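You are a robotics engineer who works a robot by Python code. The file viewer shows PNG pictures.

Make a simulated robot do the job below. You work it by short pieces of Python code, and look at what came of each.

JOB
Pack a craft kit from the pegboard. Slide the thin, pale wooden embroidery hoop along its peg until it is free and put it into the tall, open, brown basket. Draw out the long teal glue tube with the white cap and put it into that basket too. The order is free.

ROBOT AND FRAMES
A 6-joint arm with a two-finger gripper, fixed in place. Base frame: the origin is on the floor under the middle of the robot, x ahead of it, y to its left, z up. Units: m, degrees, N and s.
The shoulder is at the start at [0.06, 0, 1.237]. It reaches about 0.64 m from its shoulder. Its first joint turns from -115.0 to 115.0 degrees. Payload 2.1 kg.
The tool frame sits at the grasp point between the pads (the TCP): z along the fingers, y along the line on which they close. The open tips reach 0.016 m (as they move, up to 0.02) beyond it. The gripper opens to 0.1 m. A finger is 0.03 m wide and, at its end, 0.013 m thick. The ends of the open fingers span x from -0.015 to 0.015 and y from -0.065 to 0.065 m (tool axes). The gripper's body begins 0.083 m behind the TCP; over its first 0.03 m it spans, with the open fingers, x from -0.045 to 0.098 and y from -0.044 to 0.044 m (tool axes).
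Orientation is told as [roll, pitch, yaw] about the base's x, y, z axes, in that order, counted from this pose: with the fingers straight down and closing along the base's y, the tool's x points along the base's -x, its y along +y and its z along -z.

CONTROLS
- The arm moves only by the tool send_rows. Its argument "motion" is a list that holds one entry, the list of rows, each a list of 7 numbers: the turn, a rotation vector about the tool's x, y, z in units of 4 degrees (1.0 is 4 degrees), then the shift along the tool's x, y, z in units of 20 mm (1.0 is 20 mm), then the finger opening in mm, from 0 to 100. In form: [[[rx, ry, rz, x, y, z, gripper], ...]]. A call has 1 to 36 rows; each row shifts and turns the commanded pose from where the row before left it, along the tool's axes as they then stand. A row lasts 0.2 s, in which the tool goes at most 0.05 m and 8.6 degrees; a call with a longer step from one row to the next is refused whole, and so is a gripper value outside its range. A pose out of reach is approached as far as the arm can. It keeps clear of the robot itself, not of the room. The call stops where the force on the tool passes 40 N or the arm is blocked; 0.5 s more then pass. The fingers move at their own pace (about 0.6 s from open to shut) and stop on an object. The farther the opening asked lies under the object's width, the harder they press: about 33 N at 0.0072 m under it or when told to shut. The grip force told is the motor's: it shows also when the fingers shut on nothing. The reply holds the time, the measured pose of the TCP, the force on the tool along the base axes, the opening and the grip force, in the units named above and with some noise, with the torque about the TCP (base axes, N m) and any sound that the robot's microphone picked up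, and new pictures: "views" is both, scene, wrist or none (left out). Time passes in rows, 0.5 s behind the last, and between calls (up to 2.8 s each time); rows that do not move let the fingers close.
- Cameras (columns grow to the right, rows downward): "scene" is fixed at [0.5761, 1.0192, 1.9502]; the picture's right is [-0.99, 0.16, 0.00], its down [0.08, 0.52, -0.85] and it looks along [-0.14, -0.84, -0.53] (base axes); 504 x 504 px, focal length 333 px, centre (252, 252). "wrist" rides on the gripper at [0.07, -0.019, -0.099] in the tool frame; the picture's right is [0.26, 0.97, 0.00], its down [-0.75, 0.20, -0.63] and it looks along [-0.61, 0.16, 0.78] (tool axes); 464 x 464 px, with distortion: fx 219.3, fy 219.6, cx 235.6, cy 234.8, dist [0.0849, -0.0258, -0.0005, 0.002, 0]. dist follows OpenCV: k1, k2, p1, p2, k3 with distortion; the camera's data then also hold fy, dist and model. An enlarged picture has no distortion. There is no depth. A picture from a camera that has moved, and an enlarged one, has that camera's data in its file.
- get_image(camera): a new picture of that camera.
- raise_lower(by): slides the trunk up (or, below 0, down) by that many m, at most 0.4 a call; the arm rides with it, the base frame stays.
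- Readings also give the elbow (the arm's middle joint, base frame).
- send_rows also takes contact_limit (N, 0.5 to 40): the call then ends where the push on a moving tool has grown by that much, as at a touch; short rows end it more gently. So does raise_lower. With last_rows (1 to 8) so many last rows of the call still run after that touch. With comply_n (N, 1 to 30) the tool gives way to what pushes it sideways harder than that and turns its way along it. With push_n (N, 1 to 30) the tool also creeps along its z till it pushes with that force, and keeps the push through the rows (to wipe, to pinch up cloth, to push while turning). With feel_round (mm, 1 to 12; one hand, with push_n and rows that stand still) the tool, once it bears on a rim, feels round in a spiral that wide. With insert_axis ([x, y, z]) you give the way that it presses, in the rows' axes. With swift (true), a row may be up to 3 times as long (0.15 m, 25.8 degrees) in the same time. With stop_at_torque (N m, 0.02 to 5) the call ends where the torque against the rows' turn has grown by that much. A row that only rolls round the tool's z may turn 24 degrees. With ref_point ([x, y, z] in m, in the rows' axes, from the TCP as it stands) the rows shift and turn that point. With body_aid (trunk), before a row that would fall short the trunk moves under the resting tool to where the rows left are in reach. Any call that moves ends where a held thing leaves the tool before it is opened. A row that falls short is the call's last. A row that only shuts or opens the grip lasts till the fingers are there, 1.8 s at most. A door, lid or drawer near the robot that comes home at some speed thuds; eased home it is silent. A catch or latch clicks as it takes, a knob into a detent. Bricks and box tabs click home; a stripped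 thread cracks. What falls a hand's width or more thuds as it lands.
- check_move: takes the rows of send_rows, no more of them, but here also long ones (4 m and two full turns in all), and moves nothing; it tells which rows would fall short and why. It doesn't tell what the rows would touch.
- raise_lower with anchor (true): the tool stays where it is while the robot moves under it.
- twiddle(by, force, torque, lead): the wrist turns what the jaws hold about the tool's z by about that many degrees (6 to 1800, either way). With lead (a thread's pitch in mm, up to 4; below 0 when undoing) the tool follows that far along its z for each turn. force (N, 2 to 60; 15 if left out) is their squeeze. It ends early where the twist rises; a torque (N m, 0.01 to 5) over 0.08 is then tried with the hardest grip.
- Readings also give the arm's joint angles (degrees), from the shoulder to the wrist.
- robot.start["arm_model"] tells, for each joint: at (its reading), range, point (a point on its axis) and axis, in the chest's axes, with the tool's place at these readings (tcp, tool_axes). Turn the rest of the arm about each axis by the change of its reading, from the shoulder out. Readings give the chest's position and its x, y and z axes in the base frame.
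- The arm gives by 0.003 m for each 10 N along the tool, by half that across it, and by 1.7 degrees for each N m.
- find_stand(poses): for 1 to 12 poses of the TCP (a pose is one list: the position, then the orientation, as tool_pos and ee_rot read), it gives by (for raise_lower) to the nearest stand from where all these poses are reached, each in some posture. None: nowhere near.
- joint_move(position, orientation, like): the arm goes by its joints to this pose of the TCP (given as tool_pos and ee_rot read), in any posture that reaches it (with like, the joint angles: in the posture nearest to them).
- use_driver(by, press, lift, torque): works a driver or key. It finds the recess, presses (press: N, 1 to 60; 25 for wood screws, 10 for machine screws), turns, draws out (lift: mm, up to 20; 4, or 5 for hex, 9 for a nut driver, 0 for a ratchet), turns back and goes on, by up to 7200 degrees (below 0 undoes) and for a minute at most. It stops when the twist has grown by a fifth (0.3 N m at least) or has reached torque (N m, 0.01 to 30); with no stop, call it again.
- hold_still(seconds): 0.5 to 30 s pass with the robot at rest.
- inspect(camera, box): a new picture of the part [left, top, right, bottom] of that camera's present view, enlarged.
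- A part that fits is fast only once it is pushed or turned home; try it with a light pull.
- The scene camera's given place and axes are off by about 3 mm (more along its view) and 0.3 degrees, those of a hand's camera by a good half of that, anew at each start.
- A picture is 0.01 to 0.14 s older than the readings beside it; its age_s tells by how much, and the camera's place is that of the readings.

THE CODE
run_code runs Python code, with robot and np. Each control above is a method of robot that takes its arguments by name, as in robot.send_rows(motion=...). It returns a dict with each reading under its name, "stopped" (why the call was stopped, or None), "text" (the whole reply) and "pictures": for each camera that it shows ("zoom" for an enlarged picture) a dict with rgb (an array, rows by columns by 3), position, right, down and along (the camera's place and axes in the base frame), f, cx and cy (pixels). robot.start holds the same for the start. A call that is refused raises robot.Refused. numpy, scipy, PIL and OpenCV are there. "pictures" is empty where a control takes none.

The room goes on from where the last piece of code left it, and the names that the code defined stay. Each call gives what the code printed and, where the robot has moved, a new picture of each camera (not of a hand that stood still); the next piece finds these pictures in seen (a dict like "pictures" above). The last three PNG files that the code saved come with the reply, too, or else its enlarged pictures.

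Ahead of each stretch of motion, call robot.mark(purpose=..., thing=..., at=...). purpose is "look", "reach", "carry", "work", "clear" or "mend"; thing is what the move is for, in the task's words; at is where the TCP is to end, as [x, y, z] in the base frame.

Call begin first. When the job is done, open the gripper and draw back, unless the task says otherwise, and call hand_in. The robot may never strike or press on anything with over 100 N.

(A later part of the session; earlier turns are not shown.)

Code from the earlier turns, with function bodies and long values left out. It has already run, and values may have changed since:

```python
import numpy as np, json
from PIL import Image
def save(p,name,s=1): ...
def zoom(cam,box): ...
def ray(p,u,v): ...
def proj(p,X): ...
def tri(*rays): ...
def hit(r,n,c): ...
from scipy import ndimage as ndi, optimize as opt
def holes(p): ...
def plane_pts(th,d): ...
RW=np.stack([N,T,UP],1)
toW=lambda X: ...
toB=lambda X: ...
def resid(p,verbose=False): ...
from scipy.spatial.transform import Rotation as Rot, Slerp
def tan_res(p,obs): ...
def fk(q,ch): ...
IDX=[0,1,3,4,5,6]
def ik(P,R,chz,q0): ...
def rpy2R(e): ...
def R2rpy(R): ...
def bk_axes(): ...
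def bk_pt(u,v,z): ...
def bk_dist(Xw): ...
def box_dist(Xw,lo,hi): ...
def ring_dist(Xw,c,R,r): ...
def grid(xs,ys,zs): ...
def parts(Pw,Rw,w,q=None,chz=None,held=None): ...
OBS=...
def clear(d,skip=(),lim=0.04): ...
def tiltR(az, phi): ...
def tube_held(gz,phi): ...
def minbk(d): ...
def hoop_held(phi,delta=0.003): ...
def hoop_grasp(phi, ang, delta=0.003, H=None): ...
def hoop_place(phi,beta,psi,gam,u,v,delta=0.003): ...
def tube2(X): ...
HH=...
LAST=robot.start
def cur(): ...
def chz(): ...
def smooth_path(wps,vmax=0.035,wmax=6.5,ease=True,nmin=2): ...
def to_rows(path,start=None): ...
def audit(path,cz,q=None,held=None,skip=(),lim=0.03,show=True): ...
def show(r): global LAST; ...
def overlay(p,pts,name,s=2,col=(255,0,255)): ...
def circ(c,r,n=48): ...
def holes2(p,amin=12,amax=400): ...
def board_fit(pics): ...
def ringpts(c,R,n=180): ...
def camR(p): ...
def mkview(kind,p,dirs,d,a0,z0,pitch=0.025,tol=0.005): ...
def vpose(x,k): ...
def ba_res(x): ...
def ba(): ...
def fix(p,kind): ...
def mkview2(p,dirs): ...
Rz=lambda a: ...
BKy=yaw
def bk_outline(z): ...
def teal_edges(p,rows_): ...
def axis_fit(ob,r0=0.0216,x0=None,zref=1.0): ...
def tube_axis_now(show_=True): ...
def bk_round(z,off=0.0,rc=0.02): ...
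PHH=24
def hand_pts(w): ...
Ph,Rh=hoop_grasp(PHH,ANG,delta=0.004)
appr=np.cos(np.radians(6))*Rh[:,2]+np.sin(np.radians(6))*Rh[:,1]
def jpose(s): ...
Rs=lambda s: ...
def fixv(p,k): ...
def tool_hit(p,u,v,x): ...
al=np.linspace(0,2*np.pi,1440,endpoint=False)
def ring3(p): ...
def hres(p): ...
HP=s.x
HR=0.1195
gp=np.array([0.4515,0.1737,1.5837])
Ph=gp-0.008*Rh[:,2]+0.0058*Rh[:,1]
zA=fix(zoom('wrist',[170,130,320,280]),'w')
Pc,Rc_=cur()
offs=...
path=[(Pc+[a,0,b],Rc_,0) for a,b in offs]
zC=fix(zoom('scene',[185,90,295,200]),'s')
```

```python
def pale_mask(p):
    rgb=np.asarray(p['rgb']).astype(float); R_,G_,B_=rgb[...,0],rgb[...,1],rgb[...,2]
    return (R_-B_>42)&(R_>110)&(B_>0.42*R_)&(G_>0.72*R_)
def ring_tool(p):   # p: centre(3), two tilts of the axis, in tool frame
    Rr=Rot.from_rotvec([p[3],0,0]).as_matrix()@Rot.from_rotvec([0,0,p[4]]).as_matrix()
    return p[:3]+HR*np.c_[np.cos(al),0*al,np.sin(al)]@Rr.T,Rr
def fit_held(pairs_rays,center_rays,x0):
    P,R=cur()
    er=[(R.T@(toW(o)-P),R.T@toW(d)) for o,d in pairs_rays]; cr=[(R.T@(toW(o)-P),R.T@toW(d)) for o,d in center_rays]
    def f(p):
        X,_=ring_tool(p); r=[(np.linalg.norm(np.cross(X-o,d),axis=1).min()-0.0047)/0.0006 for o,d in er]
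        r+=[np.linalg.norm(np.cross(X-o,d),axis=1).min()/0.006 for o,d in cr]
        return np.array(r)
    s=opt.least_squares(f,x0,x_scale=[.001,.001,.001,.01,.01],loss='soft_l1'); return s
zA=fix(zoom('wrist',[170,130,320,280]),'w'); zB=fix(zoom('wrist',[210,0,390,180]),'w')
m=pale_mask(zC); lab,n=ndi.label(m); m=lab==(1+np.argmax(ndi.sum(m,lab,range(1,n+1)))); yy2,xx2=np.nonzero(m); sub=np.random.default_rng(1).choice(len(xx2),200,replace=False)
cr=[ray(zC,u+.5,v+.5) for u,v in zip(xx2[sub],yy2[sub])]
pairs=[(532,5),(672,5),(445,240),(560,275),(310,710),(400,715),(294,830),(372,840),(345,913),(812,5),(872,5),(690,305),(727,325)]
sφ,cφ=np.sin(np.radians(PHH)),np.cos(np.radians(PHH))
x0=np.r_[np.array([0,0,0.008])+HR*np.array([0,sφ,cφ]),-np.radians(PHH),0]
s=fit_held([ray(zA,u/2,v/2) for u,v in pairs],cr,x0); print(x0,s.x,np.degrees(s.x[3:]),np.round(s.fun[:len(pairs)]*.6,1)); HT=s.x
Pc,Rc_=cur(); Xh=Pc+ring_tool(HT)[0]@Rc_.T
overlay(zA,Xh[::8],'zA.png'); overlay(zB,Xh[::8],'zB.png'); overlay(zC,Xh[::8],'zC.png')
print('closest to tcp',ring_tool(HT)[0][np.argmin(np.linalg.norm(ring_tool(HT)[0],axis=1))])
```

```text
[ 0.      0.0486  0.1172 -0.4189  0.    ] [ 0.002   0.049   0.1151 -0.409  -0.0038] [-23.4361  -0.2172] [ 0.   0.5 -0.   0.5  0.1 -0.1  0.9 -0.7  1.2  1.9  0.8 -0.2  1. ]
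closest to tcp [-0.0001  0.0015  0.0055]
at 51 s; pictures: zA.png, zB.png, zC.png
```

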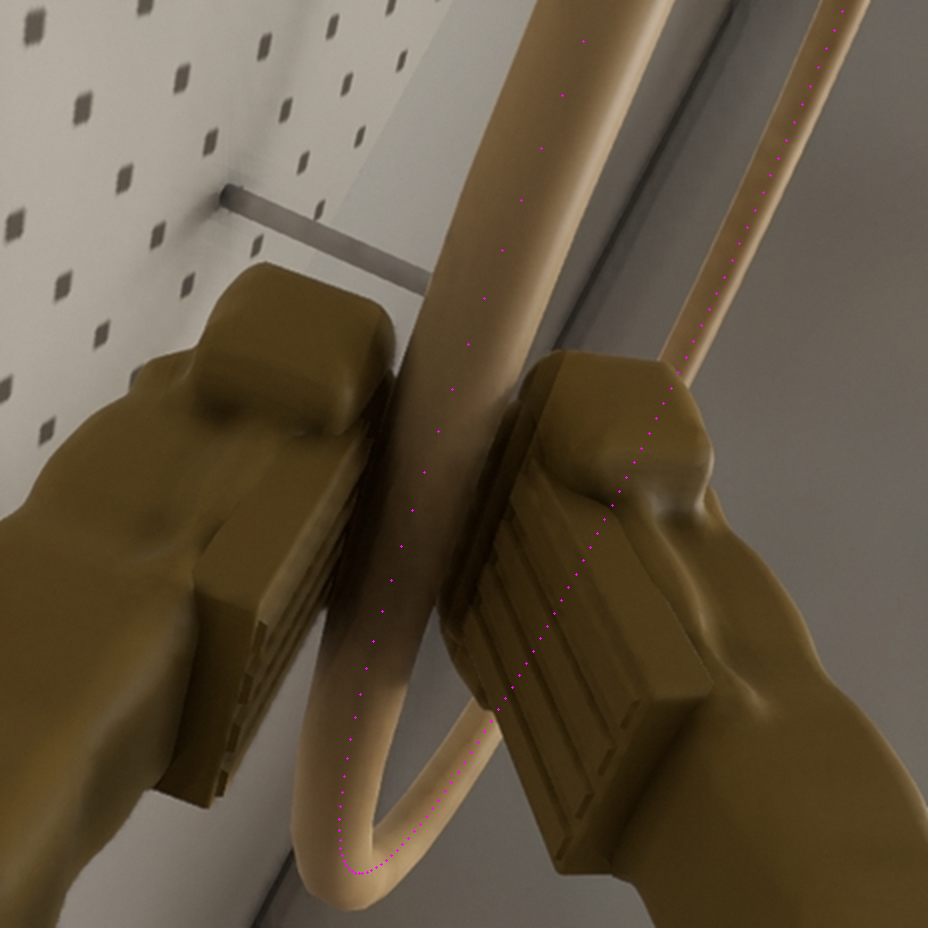

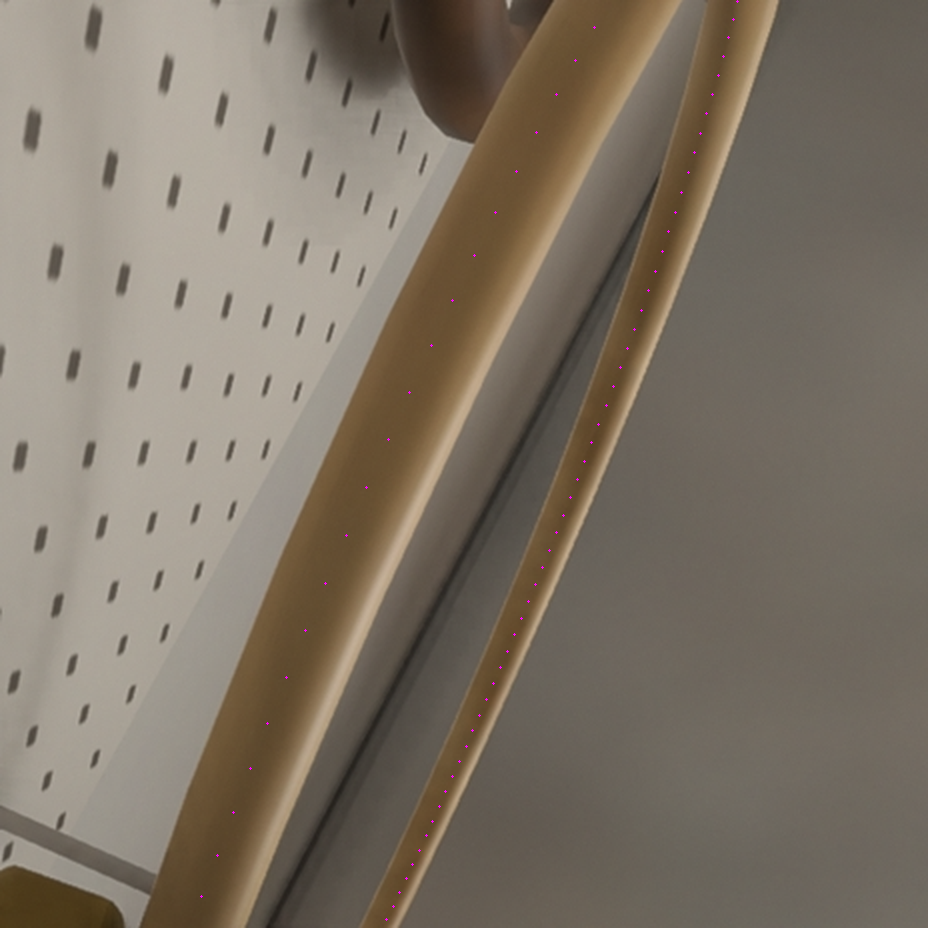

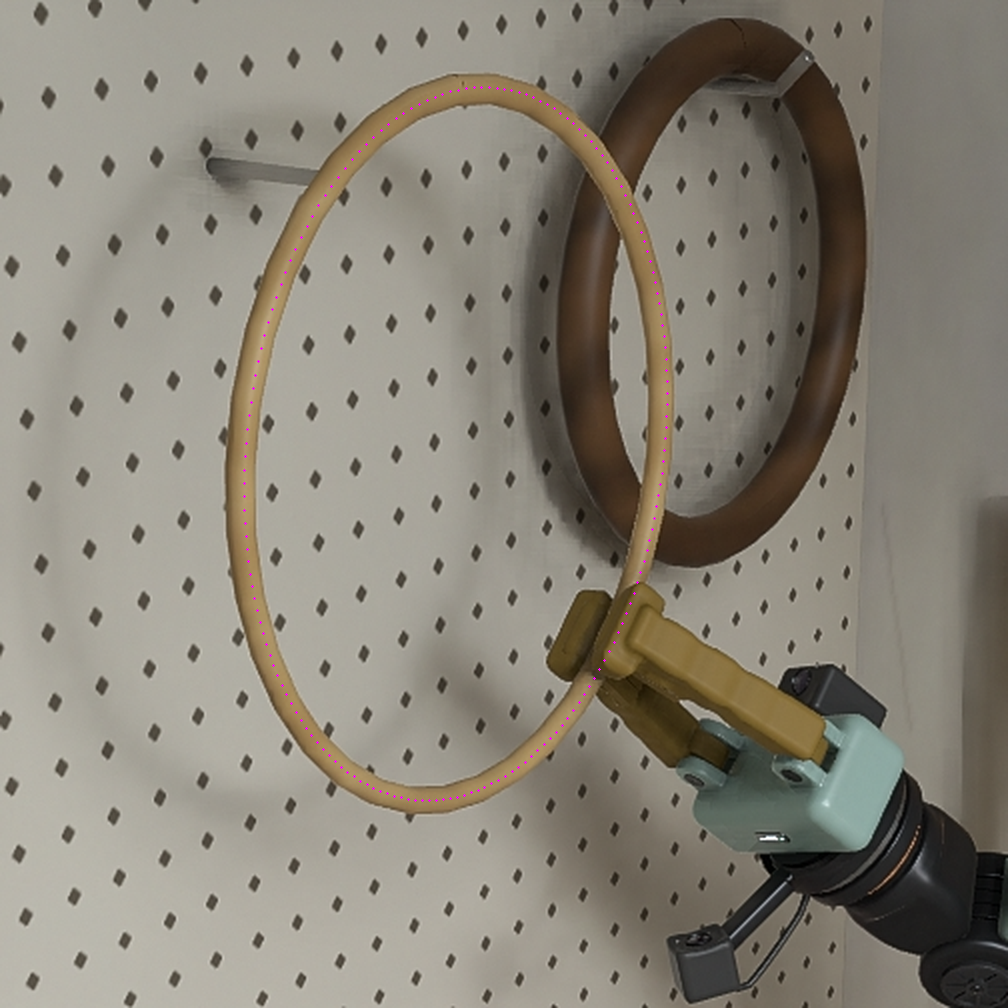

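```python
TB=np.array([0.1437,0.4675,0])
OBS['tube']=tube2
def set_held():
    global HH,HRr,Hc
    X,HRr=ring_tool(HT); HH=np.c_[X[::20],np.full(72,0.0047)]; Hc=HT[:3].copy()
set_held()
def place_pose(beta,psi,gam,u,v,zf=0.006):
    # hoop frame in tool: x tangent, y axis (toward the robot side), z inward radial
    Rh0=np.array([[0,-1,0],[-1,0,0],[0,0,-1.]])   # columns: x=-t, y=-n, z=down
    Rw=Rz(np.degrees(BKy)-beta)@Rot.from_euler('y',psi,degrees=True).as_matrix()@Rot.from_euler('x',gam,degrees=True).as_matrix()@Rh0
    R=Rw@HRr.T; c=bk_pt(u,v,zf+0.0047+HR*np.cos(np.radians(psi)))
    return c-R@Hc,R
def opt_place(psi):
    def cost(p):
        P,R=place_pose(p[0],psi,*p[1:]); c=[]
        for dz in (0,0.1,0.2):
            d=parts(P+[0,0,dz],R,0.024,held=HH)
            for v in d.values(): c+= [bk_dist(v[:,:3])-v[:,3], tube2(v[:,:3])-v[:,3]]
        c=np.concatenate(c); return 0.001*np.log(np.exp(-c/0.001).sum())
    s=opt.minimize(lambda x:cost(x*[10,10,.01,.01]),[3.4,0,0,0],method='Nelder-Mead',options=dict(initial_simplex=np.array([3.4,0,0,0])+np.r_[np.zeros((1,4)),0.4*np.eye(4)]))
    return s.x*[10,10,.01,.01]
for psi in (5,8,11):
    p=opt_place(psi); P,R=place_pose(p[0],psi,*p[1:])
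    q,e=ik(toB(P),RW@R,0.551,[-20,80,0,70,0,50,0]); print(psi,p,P,q.round(0),round(e,4),clear(parts(P,R,0.024,q,0.551,HH)))
PSI=8; pp=opt_place(PSI); Pf,Rf=place_pose(pp[0],PSI,*pp[1:])
Pc,Rc_=cur()
Ptop=np.r_[Pf[:2],Pf[2]+0.8+0.035]
sl=Slerp([0,1],Rot.from_matrix([Rc_,Rf])); Rs=lambda s: sl(s).as_matrix()
print(np.degrees(Rot.from_matrix(Rf@Rc_.T).as_rotvec()))
wps=[(Pc,Rc_,0),(np.array([0.315,0.215,1.565]),Rs(0.15),0),(np.array([0.265,0.30,1.43]),Rs(0.45),0),(np.array([0.22,0.365,1.26]),Rs(0.78),0),(Ptop,Rf,0)]
path=smooth_path(wps,vmax=0.035,wmax=5.5)
audit(path,chz(),held=HH,skip=('hoop',),lim=0.08)
for P,R,g in path[::2]:
    X=P+HH[:,:3]@R.T; print(P,X.min(0),X.max(0))
```

```text
5 [34.6515 -3.4334  0.0002 -0.0001] [0.1887 0.3873 0.2541] [-31.  85.   0.  35. -16.  71.  30.] 0.0 {'basket/body': 0.033, 'basket/cam': 0.018, 'basket/wrist': 0.03, 'basket/held': 0.019, 'tube/fing': 0.018, 'tube/body': 0.037, 'tube/held': 0.038}
8 [34.4245 -1.6669  0.      0.    ] [0.1914 0.3805 0.2529] [-29.  77.   0.  53. -16.  58.  31.] 0.0 {'basket/body': 0.039, 'basket/cam': 0.024, 'basket/wrist': 0.038, 'basket/held': 0.018, 'tube/fing': 0.028, 'tube/held': 0.032}
11 [34.1319 -1.5487  0.      0.    ] [0.1964 0.3765 0.2508] [-27.  74.   0.  59. -14.  53.  28.] 0.0 {'basket/fing': 0.038, 'basket/body': 0.036, 'basket/cam': 0.02, 'basket/held': 0.018, 'tube/fing': 0.034, 'tube/held': 0.026}
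[-127.8736   47.5744   -7.5513]
[[49, 5, 122, 136, 95, -114], [49, 0, 127, 133, 91, -114], [48, -5, 131, 129, 87, -114], [47, -10, 134, 125, 81, -114], [45, -15, 136, 122, 75, -113], [43, -18, 137, 119, 69, -112], [40, -18, 138, 116, 65, -113], [36, -18, 138, 114, 60, -114], [32, -18, 138, 113, 54, -114], [26, -18, 138, 112, 46, -113], [19, -18, 137, 110, 36, -112], [11, -18, 136, 108, 25, -108], [3, -18, 135, 100, 14, -98], [-4, -18, 135, 68, 6, -64], [-9, -14, 132, 3, 6, 3], [-13, -9, 128, -22, 11, 29], [-17, -4, 125, -28, 16, 36], [-19, 2, 120, -30, 21, 39], [-22, 8, 116, -29, 26, 39], [-24, 14, 111, -28, 30, 39], [-25, 20, 106, -26, 34, 38], [-26, 28, 101, -24, 37, 37], [-27, 36, 94, -23, 41, 36], [-28, 45, 86, -21, 46, 35], [-29, 55, 76, -19, 51, 33], [-29, 64, 66, -17, 57, 31], [-29, 70, 58, -16, 61, 30]]
n 27 ik err 0.0931 max dq [ 8.   9.9  0.  10.5 65.5 11.  66.8] {}
[0.3605 0.1741 1.6023] [0.3613 0.1475 1.5666] [0.3668 0.3864 1.8054]
[0.3333 0.1962 1.5841] [0.3326 0.1816 1.5327] [0.3519 0.4205 1.771 ]
[0.3112 0.22   1.5593] [0.3078 0.2155 1.4886] [0.3423 0.4541 1.7254]
[0.2958 0.2436 1.528 ] [0.2886 0.2458 1.4366] [0.3379 0.4837 1.6715]
[0.2833 0.2667 1.4918] [0.2711 0.272  1.3788] [0.3348 0.5085 1.6114]
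[0.272  0.2882 1.4534] [0.2538 0.2928 1.3185] [0.3311 0.5273 1.5492]
[0.2605 0.3071 1.4155] [0.2352 0.3077 1.2591] [0.3252 0.5391 1.4885]
[0.2494 0.3255 1.3784] [0.216  0.3189 1.2015] [0.3177 0.546  1.4302]
[0.2388 0.3426 1.34  ] [0.1964 0.3258 1.1445] [0.3089 0.5477 1.3731]
[0.2285 0.3567 1.2983] [0.1763 0.3272 1.0864] [0.2984 0.543  1.3159]
[0.2181 0.3664 1.2509] [0.1557 0.3221 1.0256] [0.2862 0.5311 1.2569]
[0.2078 0.3736 1.1947] [0.1349 0.3128 0.9597] [0.2725 0.5147 1.193 ]
[0.1976 0.3788 1.1307] [0.1141 0.3003 0.8899] [0.2578 0.4954 1.1253]
[0.1914 0.3805 1.0879] [0.1013 0.2904 0.8458] [0.2482 0.4818 1.0823]
at 51 s; pictures: none, as the robot has not moved
```

```python
qa=np.array(LAST['joint angles']); ch=np.array([-0.0004,0.0013,chz()])
qb,e=ik(toB(Ptop),RW@Rf,chz(),[-29,70,0,58,-16,61,30]); print(qb.round(1),e)
def jpose(q):
    p,R,_=fk(q,ch); return toW(p),RW.T@R
def jpath(k1,k5,b2,b4,b6,n=200):
    s=np.linspace(0,1,n); Q=qa+(qb-qa)*s[:,None]; bump=4*s*(1-s)
    Q[:,0]+=k1*bump; Q[:,4]+=k5*bump; Q[:,6]-=k5*bump*0.9; Q[:,1]+=b2*bump; Q[:,3]+=b4*bump; Q[:,5]+=b6*bump
    return Q
def resample(Q,vmax=0.038,wmax=6.0):
    ps=[jpose(q) for q in Q]; P=np.array([p[0] for p in ps]); Rr=Rot.from_matrix(np.array([p[1] for p in ps]))
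    dP=np.linalg.norm(np.diff(P,axis=0),axis=1); dR=np.degrees((Rr[:-1].inv()*Rr[1:]).magnitude())
    s=np.r_[0,np.cumsum(np.maximum(dP/vmax,dR/wmax))]; n=int(np.ceil(s[-1]+1.5)); w=np.ones(n); w[[0,-1]]=0.45; w[[1,-2]]=0.8
    t=np.clip(np.cumsum(w)/w.sum()*s[-1],0,s[-1])
    Pi=np.stack([np.interp(t,s,P[:,k]) for k in range(3)],1)
    return list(zip(Pi,Slerp(s,Rr)(t).as_matrix(),np.zeros(n))),dP.sum(),dR.sum()
for prm in [(0,0,0,0,0),(0,0,-20,20,-15),(-8,0,-25,20,-20),(-10,5,-25,22,-25)]:
    path,L,Rt_=resample(jpath(*prm)); print(prm,'len',round(L,3),'rot',round(Rt_))
    audit(path,chz(),held=HH,skip=('hoop',),lim=0.10,show=False)
    print('   ',[np.round(p[0],2).tolist() for p in path[::3]])
```

```text
[-29.4  69.5   0.   58.2 -15.8  60.6  30. ] 2.420120545194166e-11
(0, 0, 0, 0, 0) len 0.679 rot 212
n 37 ik err 0.0 max dq [2.9 2.3 0.  2.4 5.8 1.4 5.4] {'board/fing': 0.096, 'brown/held': 0.086, 'big/held': 0.082, 'board/held': 0.093}
    [[0.37, 0.18, 1.6], [0.36, 0.23, 1.57], [0.34, 0.27, 1.53], [0.31, 0.32, 1.49], [0.28, 0.35, 1.45], [0.24, 0.37, 1.39], [0.21, 0.38, 1.34], [0.18, 0.37, 1.29], [0.16, 0.36, 1.23], [0.16, 0.35, 1.18], [0.17, 0.35, 1.14], [0.18, 0.36, 1.1], [0.19, 0.38, 1.09]]
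(0, 0, -20, 20, -15) len 0.65 rot 188
n 33 ik err 0.0 max dq [3.3 5.4 0.  5.5 6.5 1.9 6.1] {'board/fing': 0.097, 'brown/held': 0.086, 'big/held': 0.079, 'board/held': 0.095}
    [[0.37, 0.18, 1.6], [0.35, 0.23, 1.57], [0.33, 0.27, 1.53], [0.29, 0.31, 1.48], [0.26, 0.34, 1.43], [0.22, 0.35, 1.38], [0.19, 0.35, 1.33], [0.17, 0.35, 1.27], [0.17, 0.35, 1.22], [0.18, 0.35, 1.16], [0.19, 0.37, 1.11]]
(-8, 0, -25, 20, -20) len 0.682 rot 180
n 32 ik err 0.0 max dq [3.  6.1 0.  5.5 6.8 2.2 6.4] {'board/fing': 0.097, 'brown/held': 0.088, 'big/held': 0.087}
    [[0.37, 0.18, 1.6], [0.35, 0.23, 1.57], [0.31, 0.29, 1.54], [0.27, 0.33, 1.5], [0.23, 0.36, 1.45], [0.19, 0.37, 1.4], [0.16, 0.38, 1.34], [0.15, 0.38, 1.28], [0.15, 0.38, 1.22], [0.17, 0.38, 1.16], [0.19, 0.38, 1.1]]
(-10, 5, -25, 22, -25) len 0.692 rot 177
n 31 ik err 0.0 max dq [3.2 5.6 0.  5.3 7.3 2.7 6.9] {'board/fing': 0.097, 'brown/held': 0.087, 'big/held': 0.085, 'board/held': 0.099}
    [[0.37, 0.18, 1.6], [0.35, 0.24, 1.57], [0.32, 0.29, 1.53], [0.27, 0.34, 1.48], [0.23, 0.37, 1.43], [0.18, 0.39, 1.38], [0.15, 0.39, 1.32], [0.14, 0.39, 1.26], [0.14, 0.39, 1.19], [0.17, 0.39, 1.13], [0.19, 0.38, 1.09]]
at 51 s; pictures: none, as the robot has not moved
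```

```python
path,L,Rt_=resample(jpath(-3,2,-22,21,-19))
path[-1]=(Ptop,Rf,0)
audit(path,chz(),held=HH,skip=('hoop',),lim=0.10,show=False)
print('chest clearance',min(box_dist(toB(P+HH[:,:3]@R.T),[-0.15,-0.12,chz()-0.2],[0.18,0.2,chz()+0.05]).min() for P,R,g in path))
rows=to_rows(path); t_=robot.check_move(motion=[rows])['text']; print(t_)
if t_.startswith('every row'):
    robot.mark(purpose='carry',thing='thin, pale wooden embroidery hoop',at=[float(x) for x in toB(Pf)])
    show(robot.send_rows(motion=[rows]))
    print(Ptop,np.degrees(Rot.from_matrix(cur()[1].T@Rf).as_rotvec()))
```

```text
n 32 ik err 0.0 max dq [3.1 5.6 0.  5.5 6.8 2.3 6.4] {'board/fing': 0.097, 'brown/held': 0.087, 'big/held': 0.079, 'board/held': 0.095}
chest clearance 0.06535377282195853
every row is in reach
stopped: stopped in row 12: the held thing left the tool; the commanded pose is now the measured one | W pos [0.2807 0.3269 1.47  ] | F [-0.3, 0.3, 0.0] M [-0.01, 0.01, 0.03] | grip 0.0001 30.9 | q [28.1, 6.7, 0.0, 122.4, 105.5, 75.0, -83.7] | chest 1.3522
["joints allow a turn about the tool's z of: [250.0, -80.0]", 'stopped in row 12: the held thing left the tool; the commanded pose is now the measured one']
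[0.1914 0.3805 1.0879] [ 73.1547  71.8948 -21.1942]
at 54 s; pictures: scene, wrist
```

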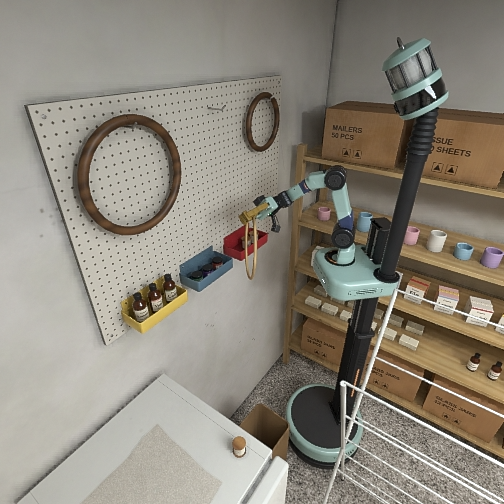

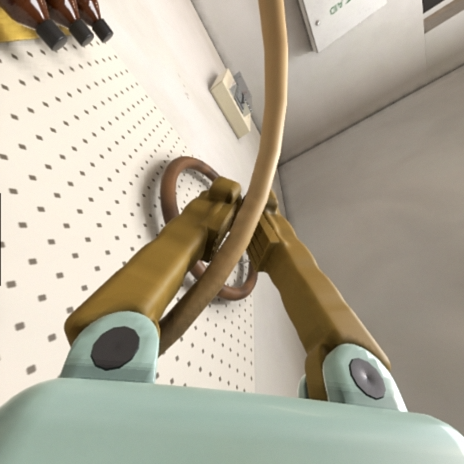

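```python
print(LAST['text'])
Pc,Rc_=cur(); print(Pc,Rc_)
zC=fix(zoom('scene',[205,190,300,285]),'s'); save(zC,'zC.png',2)
zA=fix(zoom('wrist',[130,130,350,350]),'w'); save(zA,'zA.png',2)
zD=fix(zoom('scene',[232,196,282,246]),'s'); save(zD,'zD.png',2)
```

```text
t: 53.7
tool_pos: [0.4295, 0.0344, 1.47]
ee_rot: [92.9, -42.1, -51.4]
wrist_force: [-0.3, 0.3, 0.0]
moment: [-0.01, 0.01, 0.03]
grip_width: 0.0001
grip_force: 30.9
joint angles: [28.1, 6.7, 0.0, 122.4, 105.5, 75.0, -83.7]
elbow: [0.1073, -0.0245, 1.564]
joints allow a turn about the tool's z of: [250.0, -80.0]
trunk travel left (down, up): [-0.988, 0.002]
chest position: [0.0006, 0.0004, 1.3522]
chest axes: [[1.0, 0.0, 0.0001], [0.0, 1.0, 0.0003], [-0.0001, -0.0003, 1.0]]
stopped in row 12: the held thing left the tool; the commanded pose is now the measured one
[0.2807 0.3269 1.47  ] [[-0.737  -0.6709  0.0816]
 [ 0.0857  0.0271  0.996 ]
 [-0.6704  0.741   0.0375]]
at 58 s; pictures: zC.png, zA.png, zD.png
```

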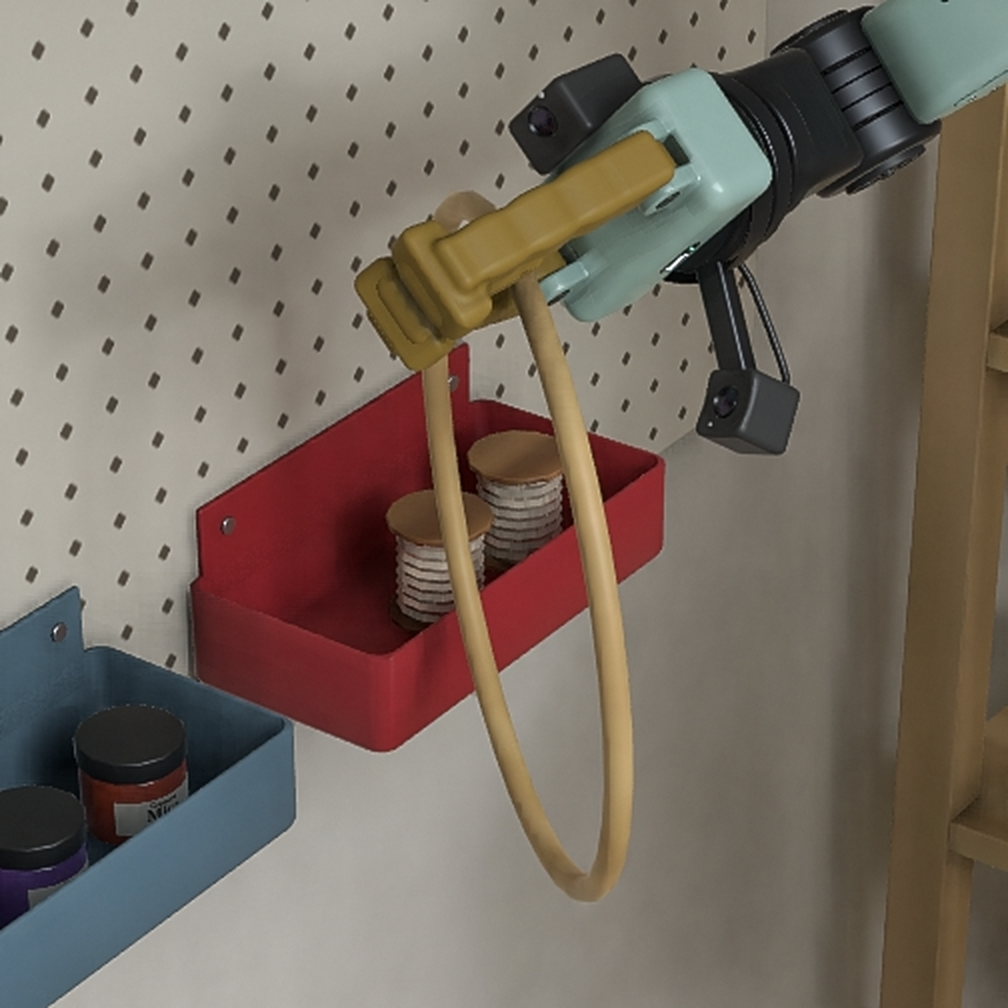

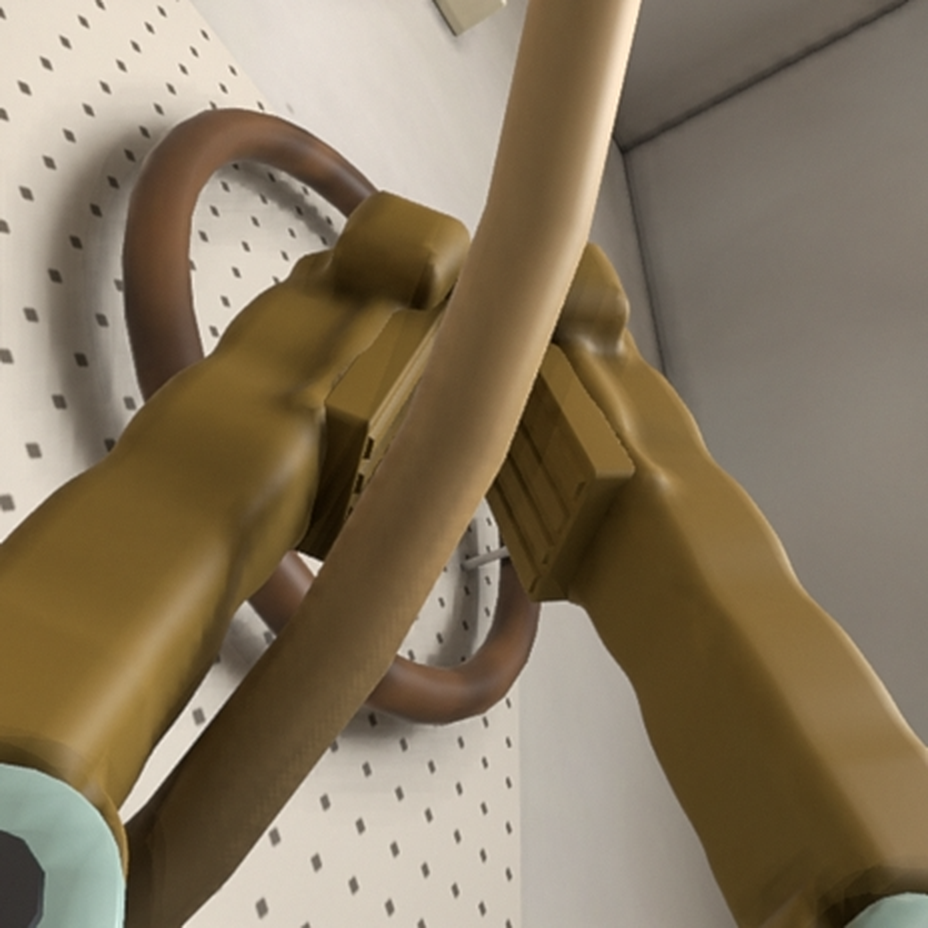

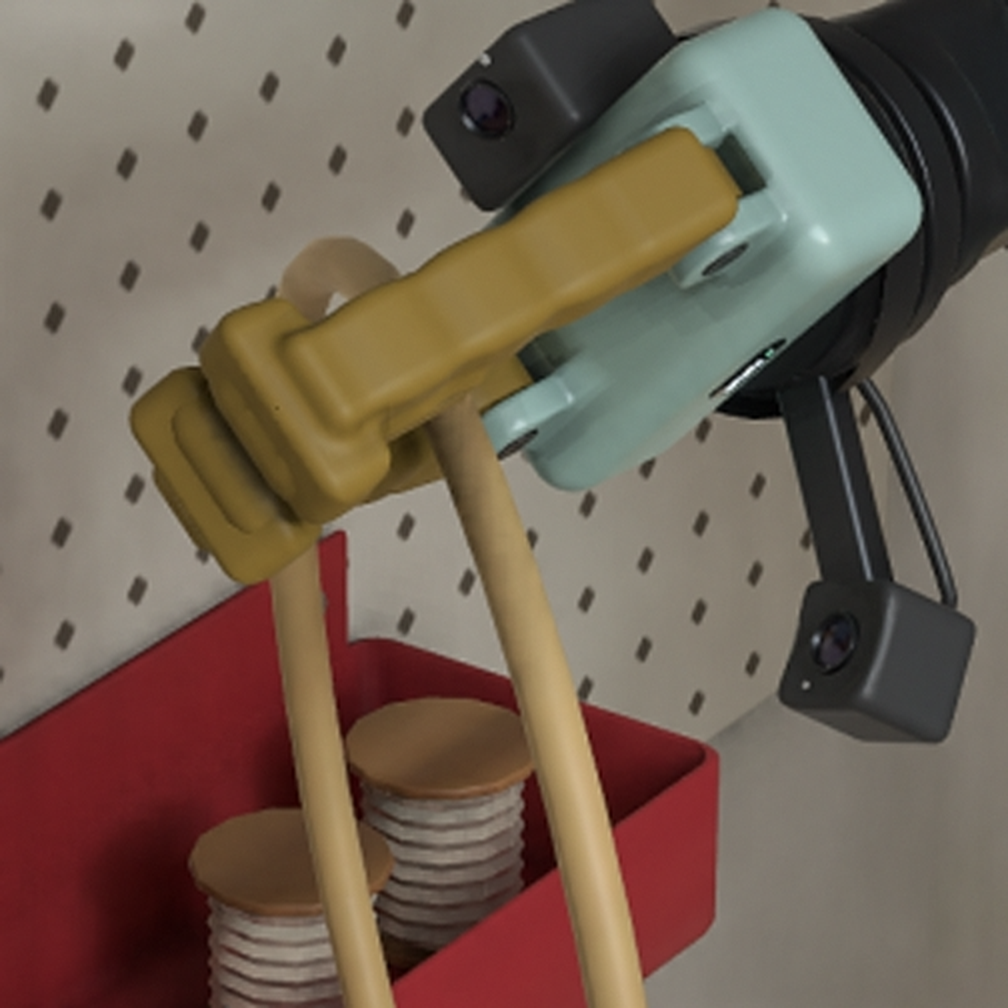

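```python
# present pose of the dangling hoop
def ring_w(p):  # centre, azimuth of plane, tilt
    Rr=Rz(np.degrees(p[3]))@Rot.from_rotvec([p[4],0,0]).as_matrix(); return p[:3]+HR*np.c_[np.cos(al),0*al,np.sin(al)]@Rr.T
def fit_w(edge,cen,x0):
    er=[(toW(o),toW(d)) for o,d in edge]; cr=[(toW(o),toW(d)) for o,d in cen]
    def f(p):
        X=ring_w(p)
        return np.array([(np.linalg.norm(np.cross(X-o,d),axis=1).min()-0.0047)/0.0008 for o,d in er]+[np.linalg.norm(np.cross(X-o,d),axis=1).min()/0.0015 for o,d in cr])
    return opt.least_squares(f,x0,x_scale=[.001,.001,.001,.01,.01],loss='soft_l1')
edge=[ray(zA,u/2,v/2) for u,v in [(528,5),(641,5),(480,230),(590,240),(410,400),(500,470),(290,625),(390,665),(170,790),(245,862)]]
cen=[ray(zC,u/2,v/2) for u,v in [(465,200),(437,400),(455,540),(495,720),(540,840),(590,888),(618,800),(600,580),(570,420),(535,310)]]
s=fit_w(edge,cen,[0.28,0.29,1.36,0.5,0]); print(s.x[:3],np.degrees(s.x[3:]),np.round(s.fun,1))
X=ring_w(s.x); print('top in tool',Rc_.T@(X[360]-Pc),X.min(0),X.max(0))
def hang(P,R,dyaw=0,piv=(0,0,-0.003)):
    p0=P+R@np.array(piv); az=np.arctan2(R[1,0],R[0,0])+np.radians(dyaw)
    return np.c_[ring_w(np.r_[p0-[0,0,HR],az,0])[::20],np.full(72,0.0047)]
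def down_R(beta,lean,gam=0):
    Rh0=np.array([[0,-1,0],[-1,0,0],[0,0,-1.]])
    return Rz(np.degrees(BKy)-beta)@Rot.from_euler('y',-lean,degrees=True).as_matrix()@Rot.from_euler('x',gam,degrees=True).as_matrix()@Rh0
nrm=Rz(np.degrees(BKy)-34.5)@np.array([1.,0,0])
for lean in (6,10,14):
  for gam in (0,-4):
    R=down_R(34.5,lean,gam)
    for off in (0,0.025):
        P=bk_pt(0,0,0.248)+off*nrm; q,e=ik(toB(P),RW@R,0.551,[-29,70,0,58,-16,61,30]); d=parts(P,R,0.024 if off else 0.0,q,0.551)
        if not off: d['held']=hang(P,R)
        print(lean,gam,off,q.round(0)[IDX],round(e,3),clear(d))
```

```text
[0.2998 0.2801 1.3111] [ 54.8915 -15.3234] [-0.3  0.2 -0.4  0.2 -0.6  0.2 -0.   0.3  0.1  0.2 40.8  0.9 28.5 31.7
  0.2 16.   0.3 43.6  8.7 15.4]
top in tool [ 0.0318 -0.0286 -0.0307] [0.2264 0.1806 1.1959] [0.3732 0.3795 1.4264]
6 0 0 [-27.  71.  66.  -8.  45.  25.] 0.0 {'basket/body': 0.034, 'basket/cam': 0.021, 'basket/held': 0.019, 'tube/fing': 0.029}
6 0 0.025 [-24.  69.  71.  -9.  42.  22.] 0.0 {'basket/fing': 0.033, 'basket/body': 0.03, 'basket/cam': 0.007}
6 -4 0 [-27.  75.  56.  -5.  54.  22.] 0.0 {'basket/body': 0.038, 'basket/cam': 0.026, 'basket/held': 0.019, 'tube/fing': 0.027}
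6 -4 0.025 [-23.  73.  61.  -6.  51.  19.] 0.0 {'basket/fing': 0.03, 'basket/body': 0.027, 'basket/cam': 0.013, 'basket/wrist': 0.039}
10 0 0 [-30.  73.  62. -12.  49.  30.] 0.0 {'basket/fing': 0.038, 'basket/body': 0.028, 'basket/cam': 0.015, 'basket/wrist': 0.031, 'basket/held': 0.018, 'tube/fing': 0.026}
10 0 0.025 [-26.  71.  68. -13.  46.  28.] 0.0 {'basket/fing': 0.038, 'basket/body': 0.035, 'basket/cam': 0.011}
10 -4 0 [-29.  78.  52.  -9.  58.  27.] 0.0 {'basket/body': 0.032, 'basket/cam': 0.019, 'basket/wrist': 0.037, 'basket/held': 0.018, 'tube/fing': 0.023}
10 -4 0.025 [-25.  75.  58. -10.  54.  24.] 0.0 {'basket/fing': 0.035, 'basket/body': 0.032, 'basket/cam': 0.016, 'tube/fing': 0.038}
14 0 0 [-32.  75.  58. -16.  54.  34.] 0.0 {'basket/fing': 0.035, 'basket/body': 0.022, 'basket/cam': 0.008, 'basket/wrist': 0.021, 'basket/fore': 0.039, 'basket/held': 0.018, 'tube/fing': 0.024, 'tube/body': 0.038}
14 0 0.025 [-28.  73.  64. -17.  49.  32.] 0.0 {'basket/cam': 0.014, 'tube/fing': 0.036}
14 -4 0 [-31.  81.  46. -13.  63.  30.] 0.0 {'basket/fing': 0.038, 'basket/body': 0.026, 'basket/cam': 0.012, 'basket/wrist': 0.028, 'basket/held': 0.018, 'tube/fing': 0.021, 'tube/body': 0.036}
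14 -4 0.025 [-27.  77.  54. -14.  58.  28.] 0.0 {'basket/fing': 0.039, 'basket/body': 0.037, 'basket/cam': 0.02, 'tube/fing': 0.034}
at 58 s; pictures: none, as the robot has not moved
```

```python
best=None
for az0 in (115,135,150):
    s=fit_w(edge,cen,[0.29,0.29,1.35,np.radians(az0),0])
    print(s.x[:3],np.degrees(s.x[3:]),round(s.cost,1))
    if best is None or s.cost<best.cost: best=s
X=ring_w(best.x); print(np.round(best.fun,1),'top in tool',Rc_.T@(X[360]-Pc),X.min(0),X.max(0))
LEAN=11; Rf=down_R(34.5,LEAN,-4)
Ptop=bk_pt(0,0,0.248+0.8+0.035)
qa=np.array(LAST['joint angles']); ch=np.array([0.0,0.0008,chz()])
qb,e=ik(toB(Ptop),RW@Rf,chz(),[-29,70,0,58,-16,61,30]); print(qb.round(1),e)
for prm in [(0,0,-10,10,-5),(3,0,-12,12,-10),(5,-5,-12,12,-8)]:
    path,L,Rt_=resample(jpath(*prm),vmax=0.022,wmax=3.8); print(prm,'len',round(L,3),'rot',round(Rt_))
    audit(path,chz(),skip=('hoop',),lim=0.10,show=False)
    w={}
    for P,R,g in path:
        for dy in (-40,0,40):
            for piv in ((0,0,0),(0,-0.015,-0.045)):
                h_=hang(P,R,dy,piv)
                for k,v in clear({'h':h_},('hoop',),0.12).items(): w[k]=min(v,w.get(k,9))
                w['chest']=min(w.get('chest',9),round(float(box_dist(toB(h_[:,:3]),[-0.15,-0.12,chz()-0.2],[0.17,0.19,chz()-0.09]).min()),3))
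    print('   ',w)
    print('   ',[(np.round(p[0],2).tolist(),np.round(p[1][2],2).tolist()) for p in path[::4]])
```

```text
[0.2711 0.2907 1.3614] [120.1909  13.5737] 21.9
[0.2984 0.2608 1.3419] [139.8046   2.6331] 3.3
[0.2986 0.2607 1.342 ] [139.8149   2.6644] 3.3
[ 0.7 -1.4 -0.4 -0.1 -0.   0.3 -0.5  0.2 -0.8  0.   0.3  0.3  0.1  0.1
  0.2  1.8  1.   0.2  0.2  0.8] top in tool [-0.0154 -0.0225 -0.0603] [0.2072 0.1835 1.2227] [0.39   0.3379 1.4614]
[-29.2  71.2   0.   55.3 -10.   61.7  27. ] 2.468724387735321e-10
(0, 0, -10, 10, -5) len 0.439 rot 128
n 36 ik err 0.0 max dq [2.  3.4 0.  3.5 3.9 0.7 3.8] {}
    {'board/h': 0.076, 'red/h': 0.032, 'blue/h': 0.011, 'chest': 0.075, 'washer/h': 0.118}
    [([0.28, 0.33, 1.47], [-0.66, 0.75, 0.02]), ([0.25, 0.35, 1.43], [-0.56, 0.81, -0.14]), ([0.21, 0.36, 1.39], [-0.43, 0.85, -0.31]), ([0.18, 0.37, 1.35], [-0.28, 0.83, -0.48]), ([0.16, 0.37, 1.3], [-0.12, 0.76, -0.64]), ([0.15, 0.36, 1.25], [0.02, 0.63, -0.78]), ([0.15, 0.36, 1.21], [0.13, 0.43, -0.89]), ([0.16, 0.36, 1.16], [0.17, 0.19, -0.97]), ([0.17, 0.38, 1.11], [0.13, -0.06, -0.99])]
(3, 0, -12, 12, -10) len 0.418 rot 121
n 34 ik err 0.0 max dq [2.3 3.6 0.  3.7 4.1 1.2 3.9] {}
    {'board/h': 0.075, 'red/h': 0.028, 'blue/h': 0.009, 'chest': 0.09, 'washer/h': 0.118}
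    [([0.28, 0.33, 1.47], [-0.66, 0.75, 0.02]), ([0.25, 0.35, 1.42], [-0.56, 0.81, -0.17]), ([0.23, 0.36, 1.38], [-0.42, 0.83, -0.36]), ([0.2, 0.36, 1.33], [-0.27, 0.79, -0.54]), ([0.19, 0.36, 1.28], [-0.12, 0.69, -0.71]), ([0.18, 0.36, 1.24], [0.0, 0.53, -0.85]), ([0.18, 0.36, 1.19], [0.09, 0.32, -0.94]), ([0.18, 0.37, 1.13], [0.12, 0.07, -0.99]), ([0.18, 0.38, 1.09], [0.08, -0.16, -0.98])]
(5, -5, -12, 12, -8) len 0.421 rot 124
n 35 ik err 0.0 max dq [2.8 4.  0.  4.  3.9 0.9 3.7] {}
    {'board/h': 0.075, 'red/h': 0.028, 'blue/h': 0.009, 'chest': 0.08, 'washer/h': 0.118}
    [([0.28, 0.33, 1.47], [-0.66, 0.75, 0.02]), ([0.25, 0.34, 1.43], [-0.55, 0.82, -0.16]), ([0.23, 0.35, 1.38], [-0.41, 0.84, -0.34]), ([0.21, 0.35, 1.34], [-0.26, 0.81, -0.53]), ([0.19, 0.34, 1.29], [-0.1, 0.72, -0.69]), ([0.19, 0.34, 1.25], [0.03, 0.56, -0.83]), ([0.19, 0.34, 1.2], [0.11, 0.35, -0.93]), ([0.19, 0.36, 1.15], [0.13, 0.11, -0.98]), ([0.18, 0.38, 1.1], [0.09, -0.12, -0.99])]
at 58 s; pictures: none, as the robot has not moved
```

```python
def dangle_check(path):
    w={}
    for P,R,g in path:
        for dy in (-40,0,40):
            for piv in ((0,0,0),(0,-0.02,-0.06)):
                h_=hang(P,R,dy,piv)
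                for k,v in clear({'h':h_},('hoop',),0.15).items(): w[k]=min(v,w.get(k,9))
                w['chest']=min(w.get('chest',9),round(float(box_dist(toB(h_[:,:3]),[-0.15,-0.12,chz()-0.2],[0.17,0.19,chz()-0.09]).min()),3))
    return w
def jpath2(e1,e2,e5,b4,b6,n=200):
    s=np.linspace(0,1,n); Q=qa+(qb-qa)*s[:,None]; bump=4*s*(1-s)
    Q[:,0]=qa[0]+(qb[0]-qa[0])*(1-(1-s)**e1); Q[:,1]=qa[1]+(qb[1]-qa[1])*s+e2*bump
    Q[:,3]+=b4*bump; Q[:,5]+=b6*bump
    f=s**e5; Q[:,4]=qa[4]+(qb[4]-qa[4])*f; Q[:,6]=qa[6]+(qb[6]-qa[6])*f
    return Q
for prm in [(1.5,-20,1,10,-15),(1.8,-24,1,10,-22),(1.8,-24,0.9,12,-25),(2.0,-26,1,12,-28)]:
    path,L,Rt_=resample(jpath2(*prm),vmax=0.024,wmax=3.8); print(prm,'len',round(L,3),'rot',round(Rt_))
    audit(path,chz(),skip=('hoop',),lim=0.10,show=False)
    print('   ',dangle_check(path))
    print('   ',[(np.round(p[0],2).tolist(),np.round(p[1][2],2).tolist()) for p in path[::4]])
```

```text
(1.5, -20, 1, 10, -15) len 0.471 rot 114
n 32 ik err 0.0 max dq [2.5 4.  0.  3.2 4.5 1.7 4.3] {}
    {'board/h': 0.074, 'red/h': 0.031, 'blue/h': 0.012, 'chest': 0.089, 'washer/h': 0.115}
    [([0.28, 0.33, 1.47], [-0.67, 0.75, 0.02]), ([0.23, 0.36, 1.44], [-0.61, 0.78, -0.17]), ([0.19, 0.38, 1.4], [-0.52, 0.77, -0.38]), ([0.16, 0.39, 1.36], [-0.41, 0.7, -0.58]), ([0.14, 0.4, 1.31], [-0.29, 0.58, -0.76]), ([0.14, 0.42, 1.26], [-0.16, 0.41, -0.9]), ([0.14, 0.42, 1.19], [-0.05, 0.19, -0.98]), ([0.16, 0.4, 1.12], [0.04, -0.05, -1.0])]
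(1.8, -24, 1, 10, -22) len 0.496 rot 110
n 31 ik err 0.0 max dq [3.1 4.  0.  3.3 5.4 2.3 5.2] {}
    {'board/h': 0.075, 'red/h': 0.031, 'blue/h': 0.013, 'chest': 0.095, 'washer/h': 0.109}
    [([0.28, 0.33, 1.47], [-0.67, 0.74, 0.01]), ([0.23, 0.36, 1.44], [-0.63, 0.75, -0.19]), ([0.19, 0.39, 1.41], [-0.57, 0.71, -0.41]), ([0.16, 0.41, 1.37], [-0.5, 0.61, -0.62]), ([0.14, 0.43, 1.32], [-0.38, 0.47, -0.8]), ([0.14, 0.44, 1.24], [-0.24, 0.3, -0.92]), ([0.15, 0.43, 1.17], [-0.09, 0.1, -0.99]), ([0.17, 0.4, 1.1], [0.04, -0.12, -0.99])]
(1.8, -24, 0.9, 12, -25) len 0.478 rot 110
n 31 ik err 0.0 max dq [3.3 4.3 0.  3.8 5.8 2.4 5.5] {}
    {'board/h': 0.074, 'red/h': 0.03, 'blue/h': 0.011, 'chest': 0.091, 'washer/h': 0.108}
    [([0.28, 0.33, 1.47], [-0.66, 0.75, 0.02]), ([0.24, 0.36, 1.43], [-0.61, 0.77, -0.19]), ([0.2, 0.37, 1.4], [-0.54, 0.73, -0.41]), ([0.17, 0.39, 1.36], [-0.47, 0.62, -0.62]), ([0.15, 0.42, 1.32], [-0.4, 0.46, -0.8]), ([0.15, 0.44, 1.24], [-0.26, 0.28, -0.92]), ([0.15, 0.43, 1.17], [-0.1, 0.09, -0.99]), ([0.17, 0.4, 1.1], [0.03, -0.12, -0.99])]
(2.0, -26, 1, 12, -28) len 0.505 rot 109
n 31 ik err 0.0 max dq [3.6 4.1 0.  3.7 6.2 2.8 6. ] {}
    {'board/h': 0.075, 'red/h': 0.031, 'blue/h': 0.012, 'chest': 0.097, 'washer/h': 0.105}
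    [([0.28, 0.33, 1.47], [-0.67, 0.74, 0.01]), ([0.23, 0.36, 1.44], [-0.63, 0.75, -0.2]), ([0.19, 0.39, 1.41], [-0.59, 0.69, -0.42]), ([0.16, 0.42, 1.37], [-0.54, 0.56, -0.63]), ([0.14, 0.45, 1.31], [-0.44, 0.42, -0.8]), ([0.14, 0.46, 1.24], [-0.27, 0.26, -0.93]), ([0.15, 0.44, 1.16], [-0.11, 0.08, -0.99]), ([0.17, 0.4, 1.1], [0.03, -0.12, -0.99])]
at 58 s; pictures: none, as the robot has not moved
```

```python
path,L,Rt_=resample(jpath2(1.5,-20,1,10,-15),vmax=0.024,wmax=3.8)
n=len(path)
bump=lambda i: np.sin(np.pi*min((i+1)/16,1))**1.0
path=[(P+np.array([-0.016,0,0.016])*bump(i),R,0) for i,(P,R,g) in enumerate(path)]
path[-1]=(Ptop,Rf,0)
audit(path,chz(),skip=('hoop',),lim=0.10,show=False)
print([dangle_check([p])['blue/h'] if 'blue/h' in dangle_check([p]) else None for p in path[:16:2]])
print('real start pose',clear({'h':np.c_[ring_w(best.x)[::10],np.full(144,0.005)]},('hoop',),0.1))
rows=to_rows(path); t_=robot.check_move(motion=[rows])['text']; print(t_)
if t_.startswith('every row'):
    robot.mark(purpose='carry',thing='thin, pale wooden embroidery hoop',at=[float(x) for x in toB(bk_pt(0,0,0.245))])
    show(robot.send_rows(motion=[rows]))
    print(Ptop,np.degrees(Rot.from_matrix(cur()[1].T@Rf).as_rotvec()))
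```

```text
n 32 ik err 0.0 max dq [2.5 4.  0.  3.2 4.5 1.9 4.3] {}
[0.018, 0.028, 0.046, 0.062, 0.069, 0.074, 0.077, 0.079]
real start pose {'board/h': 0.089, 'red/h': 0.023, 'blue/h': 0.07}
every row is in reach
stopped: None | W pos [0.178  0.3861 1.0837] | F [-0.7, 0.8, 0.1] M [-0.02, 0.01, -0.01] | grip 0.0001 31.2 | q [-29.2, 71.3, 0.0, 55.4, -10.5, 61.2, 27.4] | chest 1.3533
["joints allow a turn about the tool's z of: [140.0, -200.0]"]
[0.1747 0.3861 1.083 ] [-0.3758  0.4243 -0.0525]
at 67 s; pictures: scene, wrist
```

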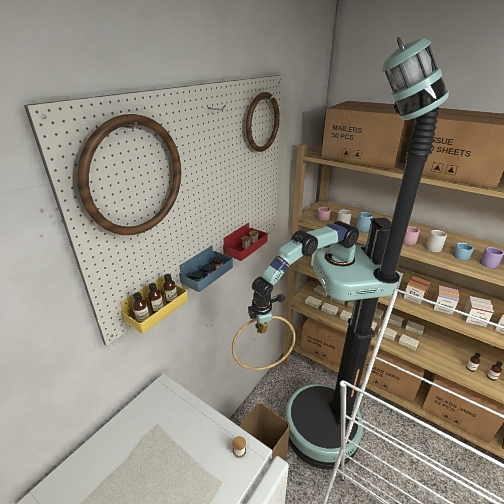

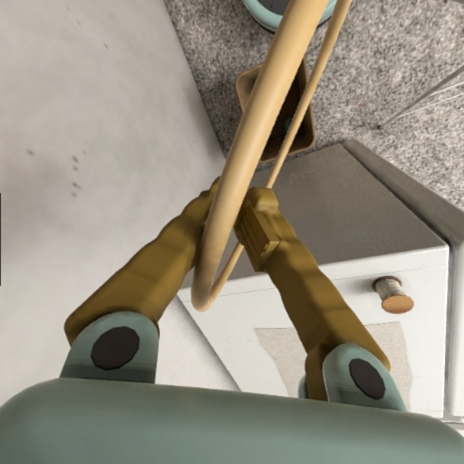

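```python
Pc,Rc_=cur()
zC=fix(zoom('scene',[220,290,310,380]),'s'); save(zC,'zC.png',2)
zA=fix(zoom('wrist',[150,140,330,320]),'w'); save(zA,'zA.png',2)
zB=fix(zoom('wrist',[190,0,370,180]),'w')
g=np.asarray(zB['rgb']).astype(float); Image.fromarray((255*(g/255)**0.65).astype(np.uint8)).resize((928,928),Image.LANCZOS).save('zB.png')
a=robot.get_image(camera='wrist')['pictures']['wrist']['rgb'].astype(float); b=np.asarray(seen['wrist']['rgb']).astype(float)
print('change',np.abs(ndi.gaussian_filter(a-b,(1,1,0))).max())
```

```text
change 213.897521580822
at 72 s; pictures: zC.png, zA.png, zB.png
```

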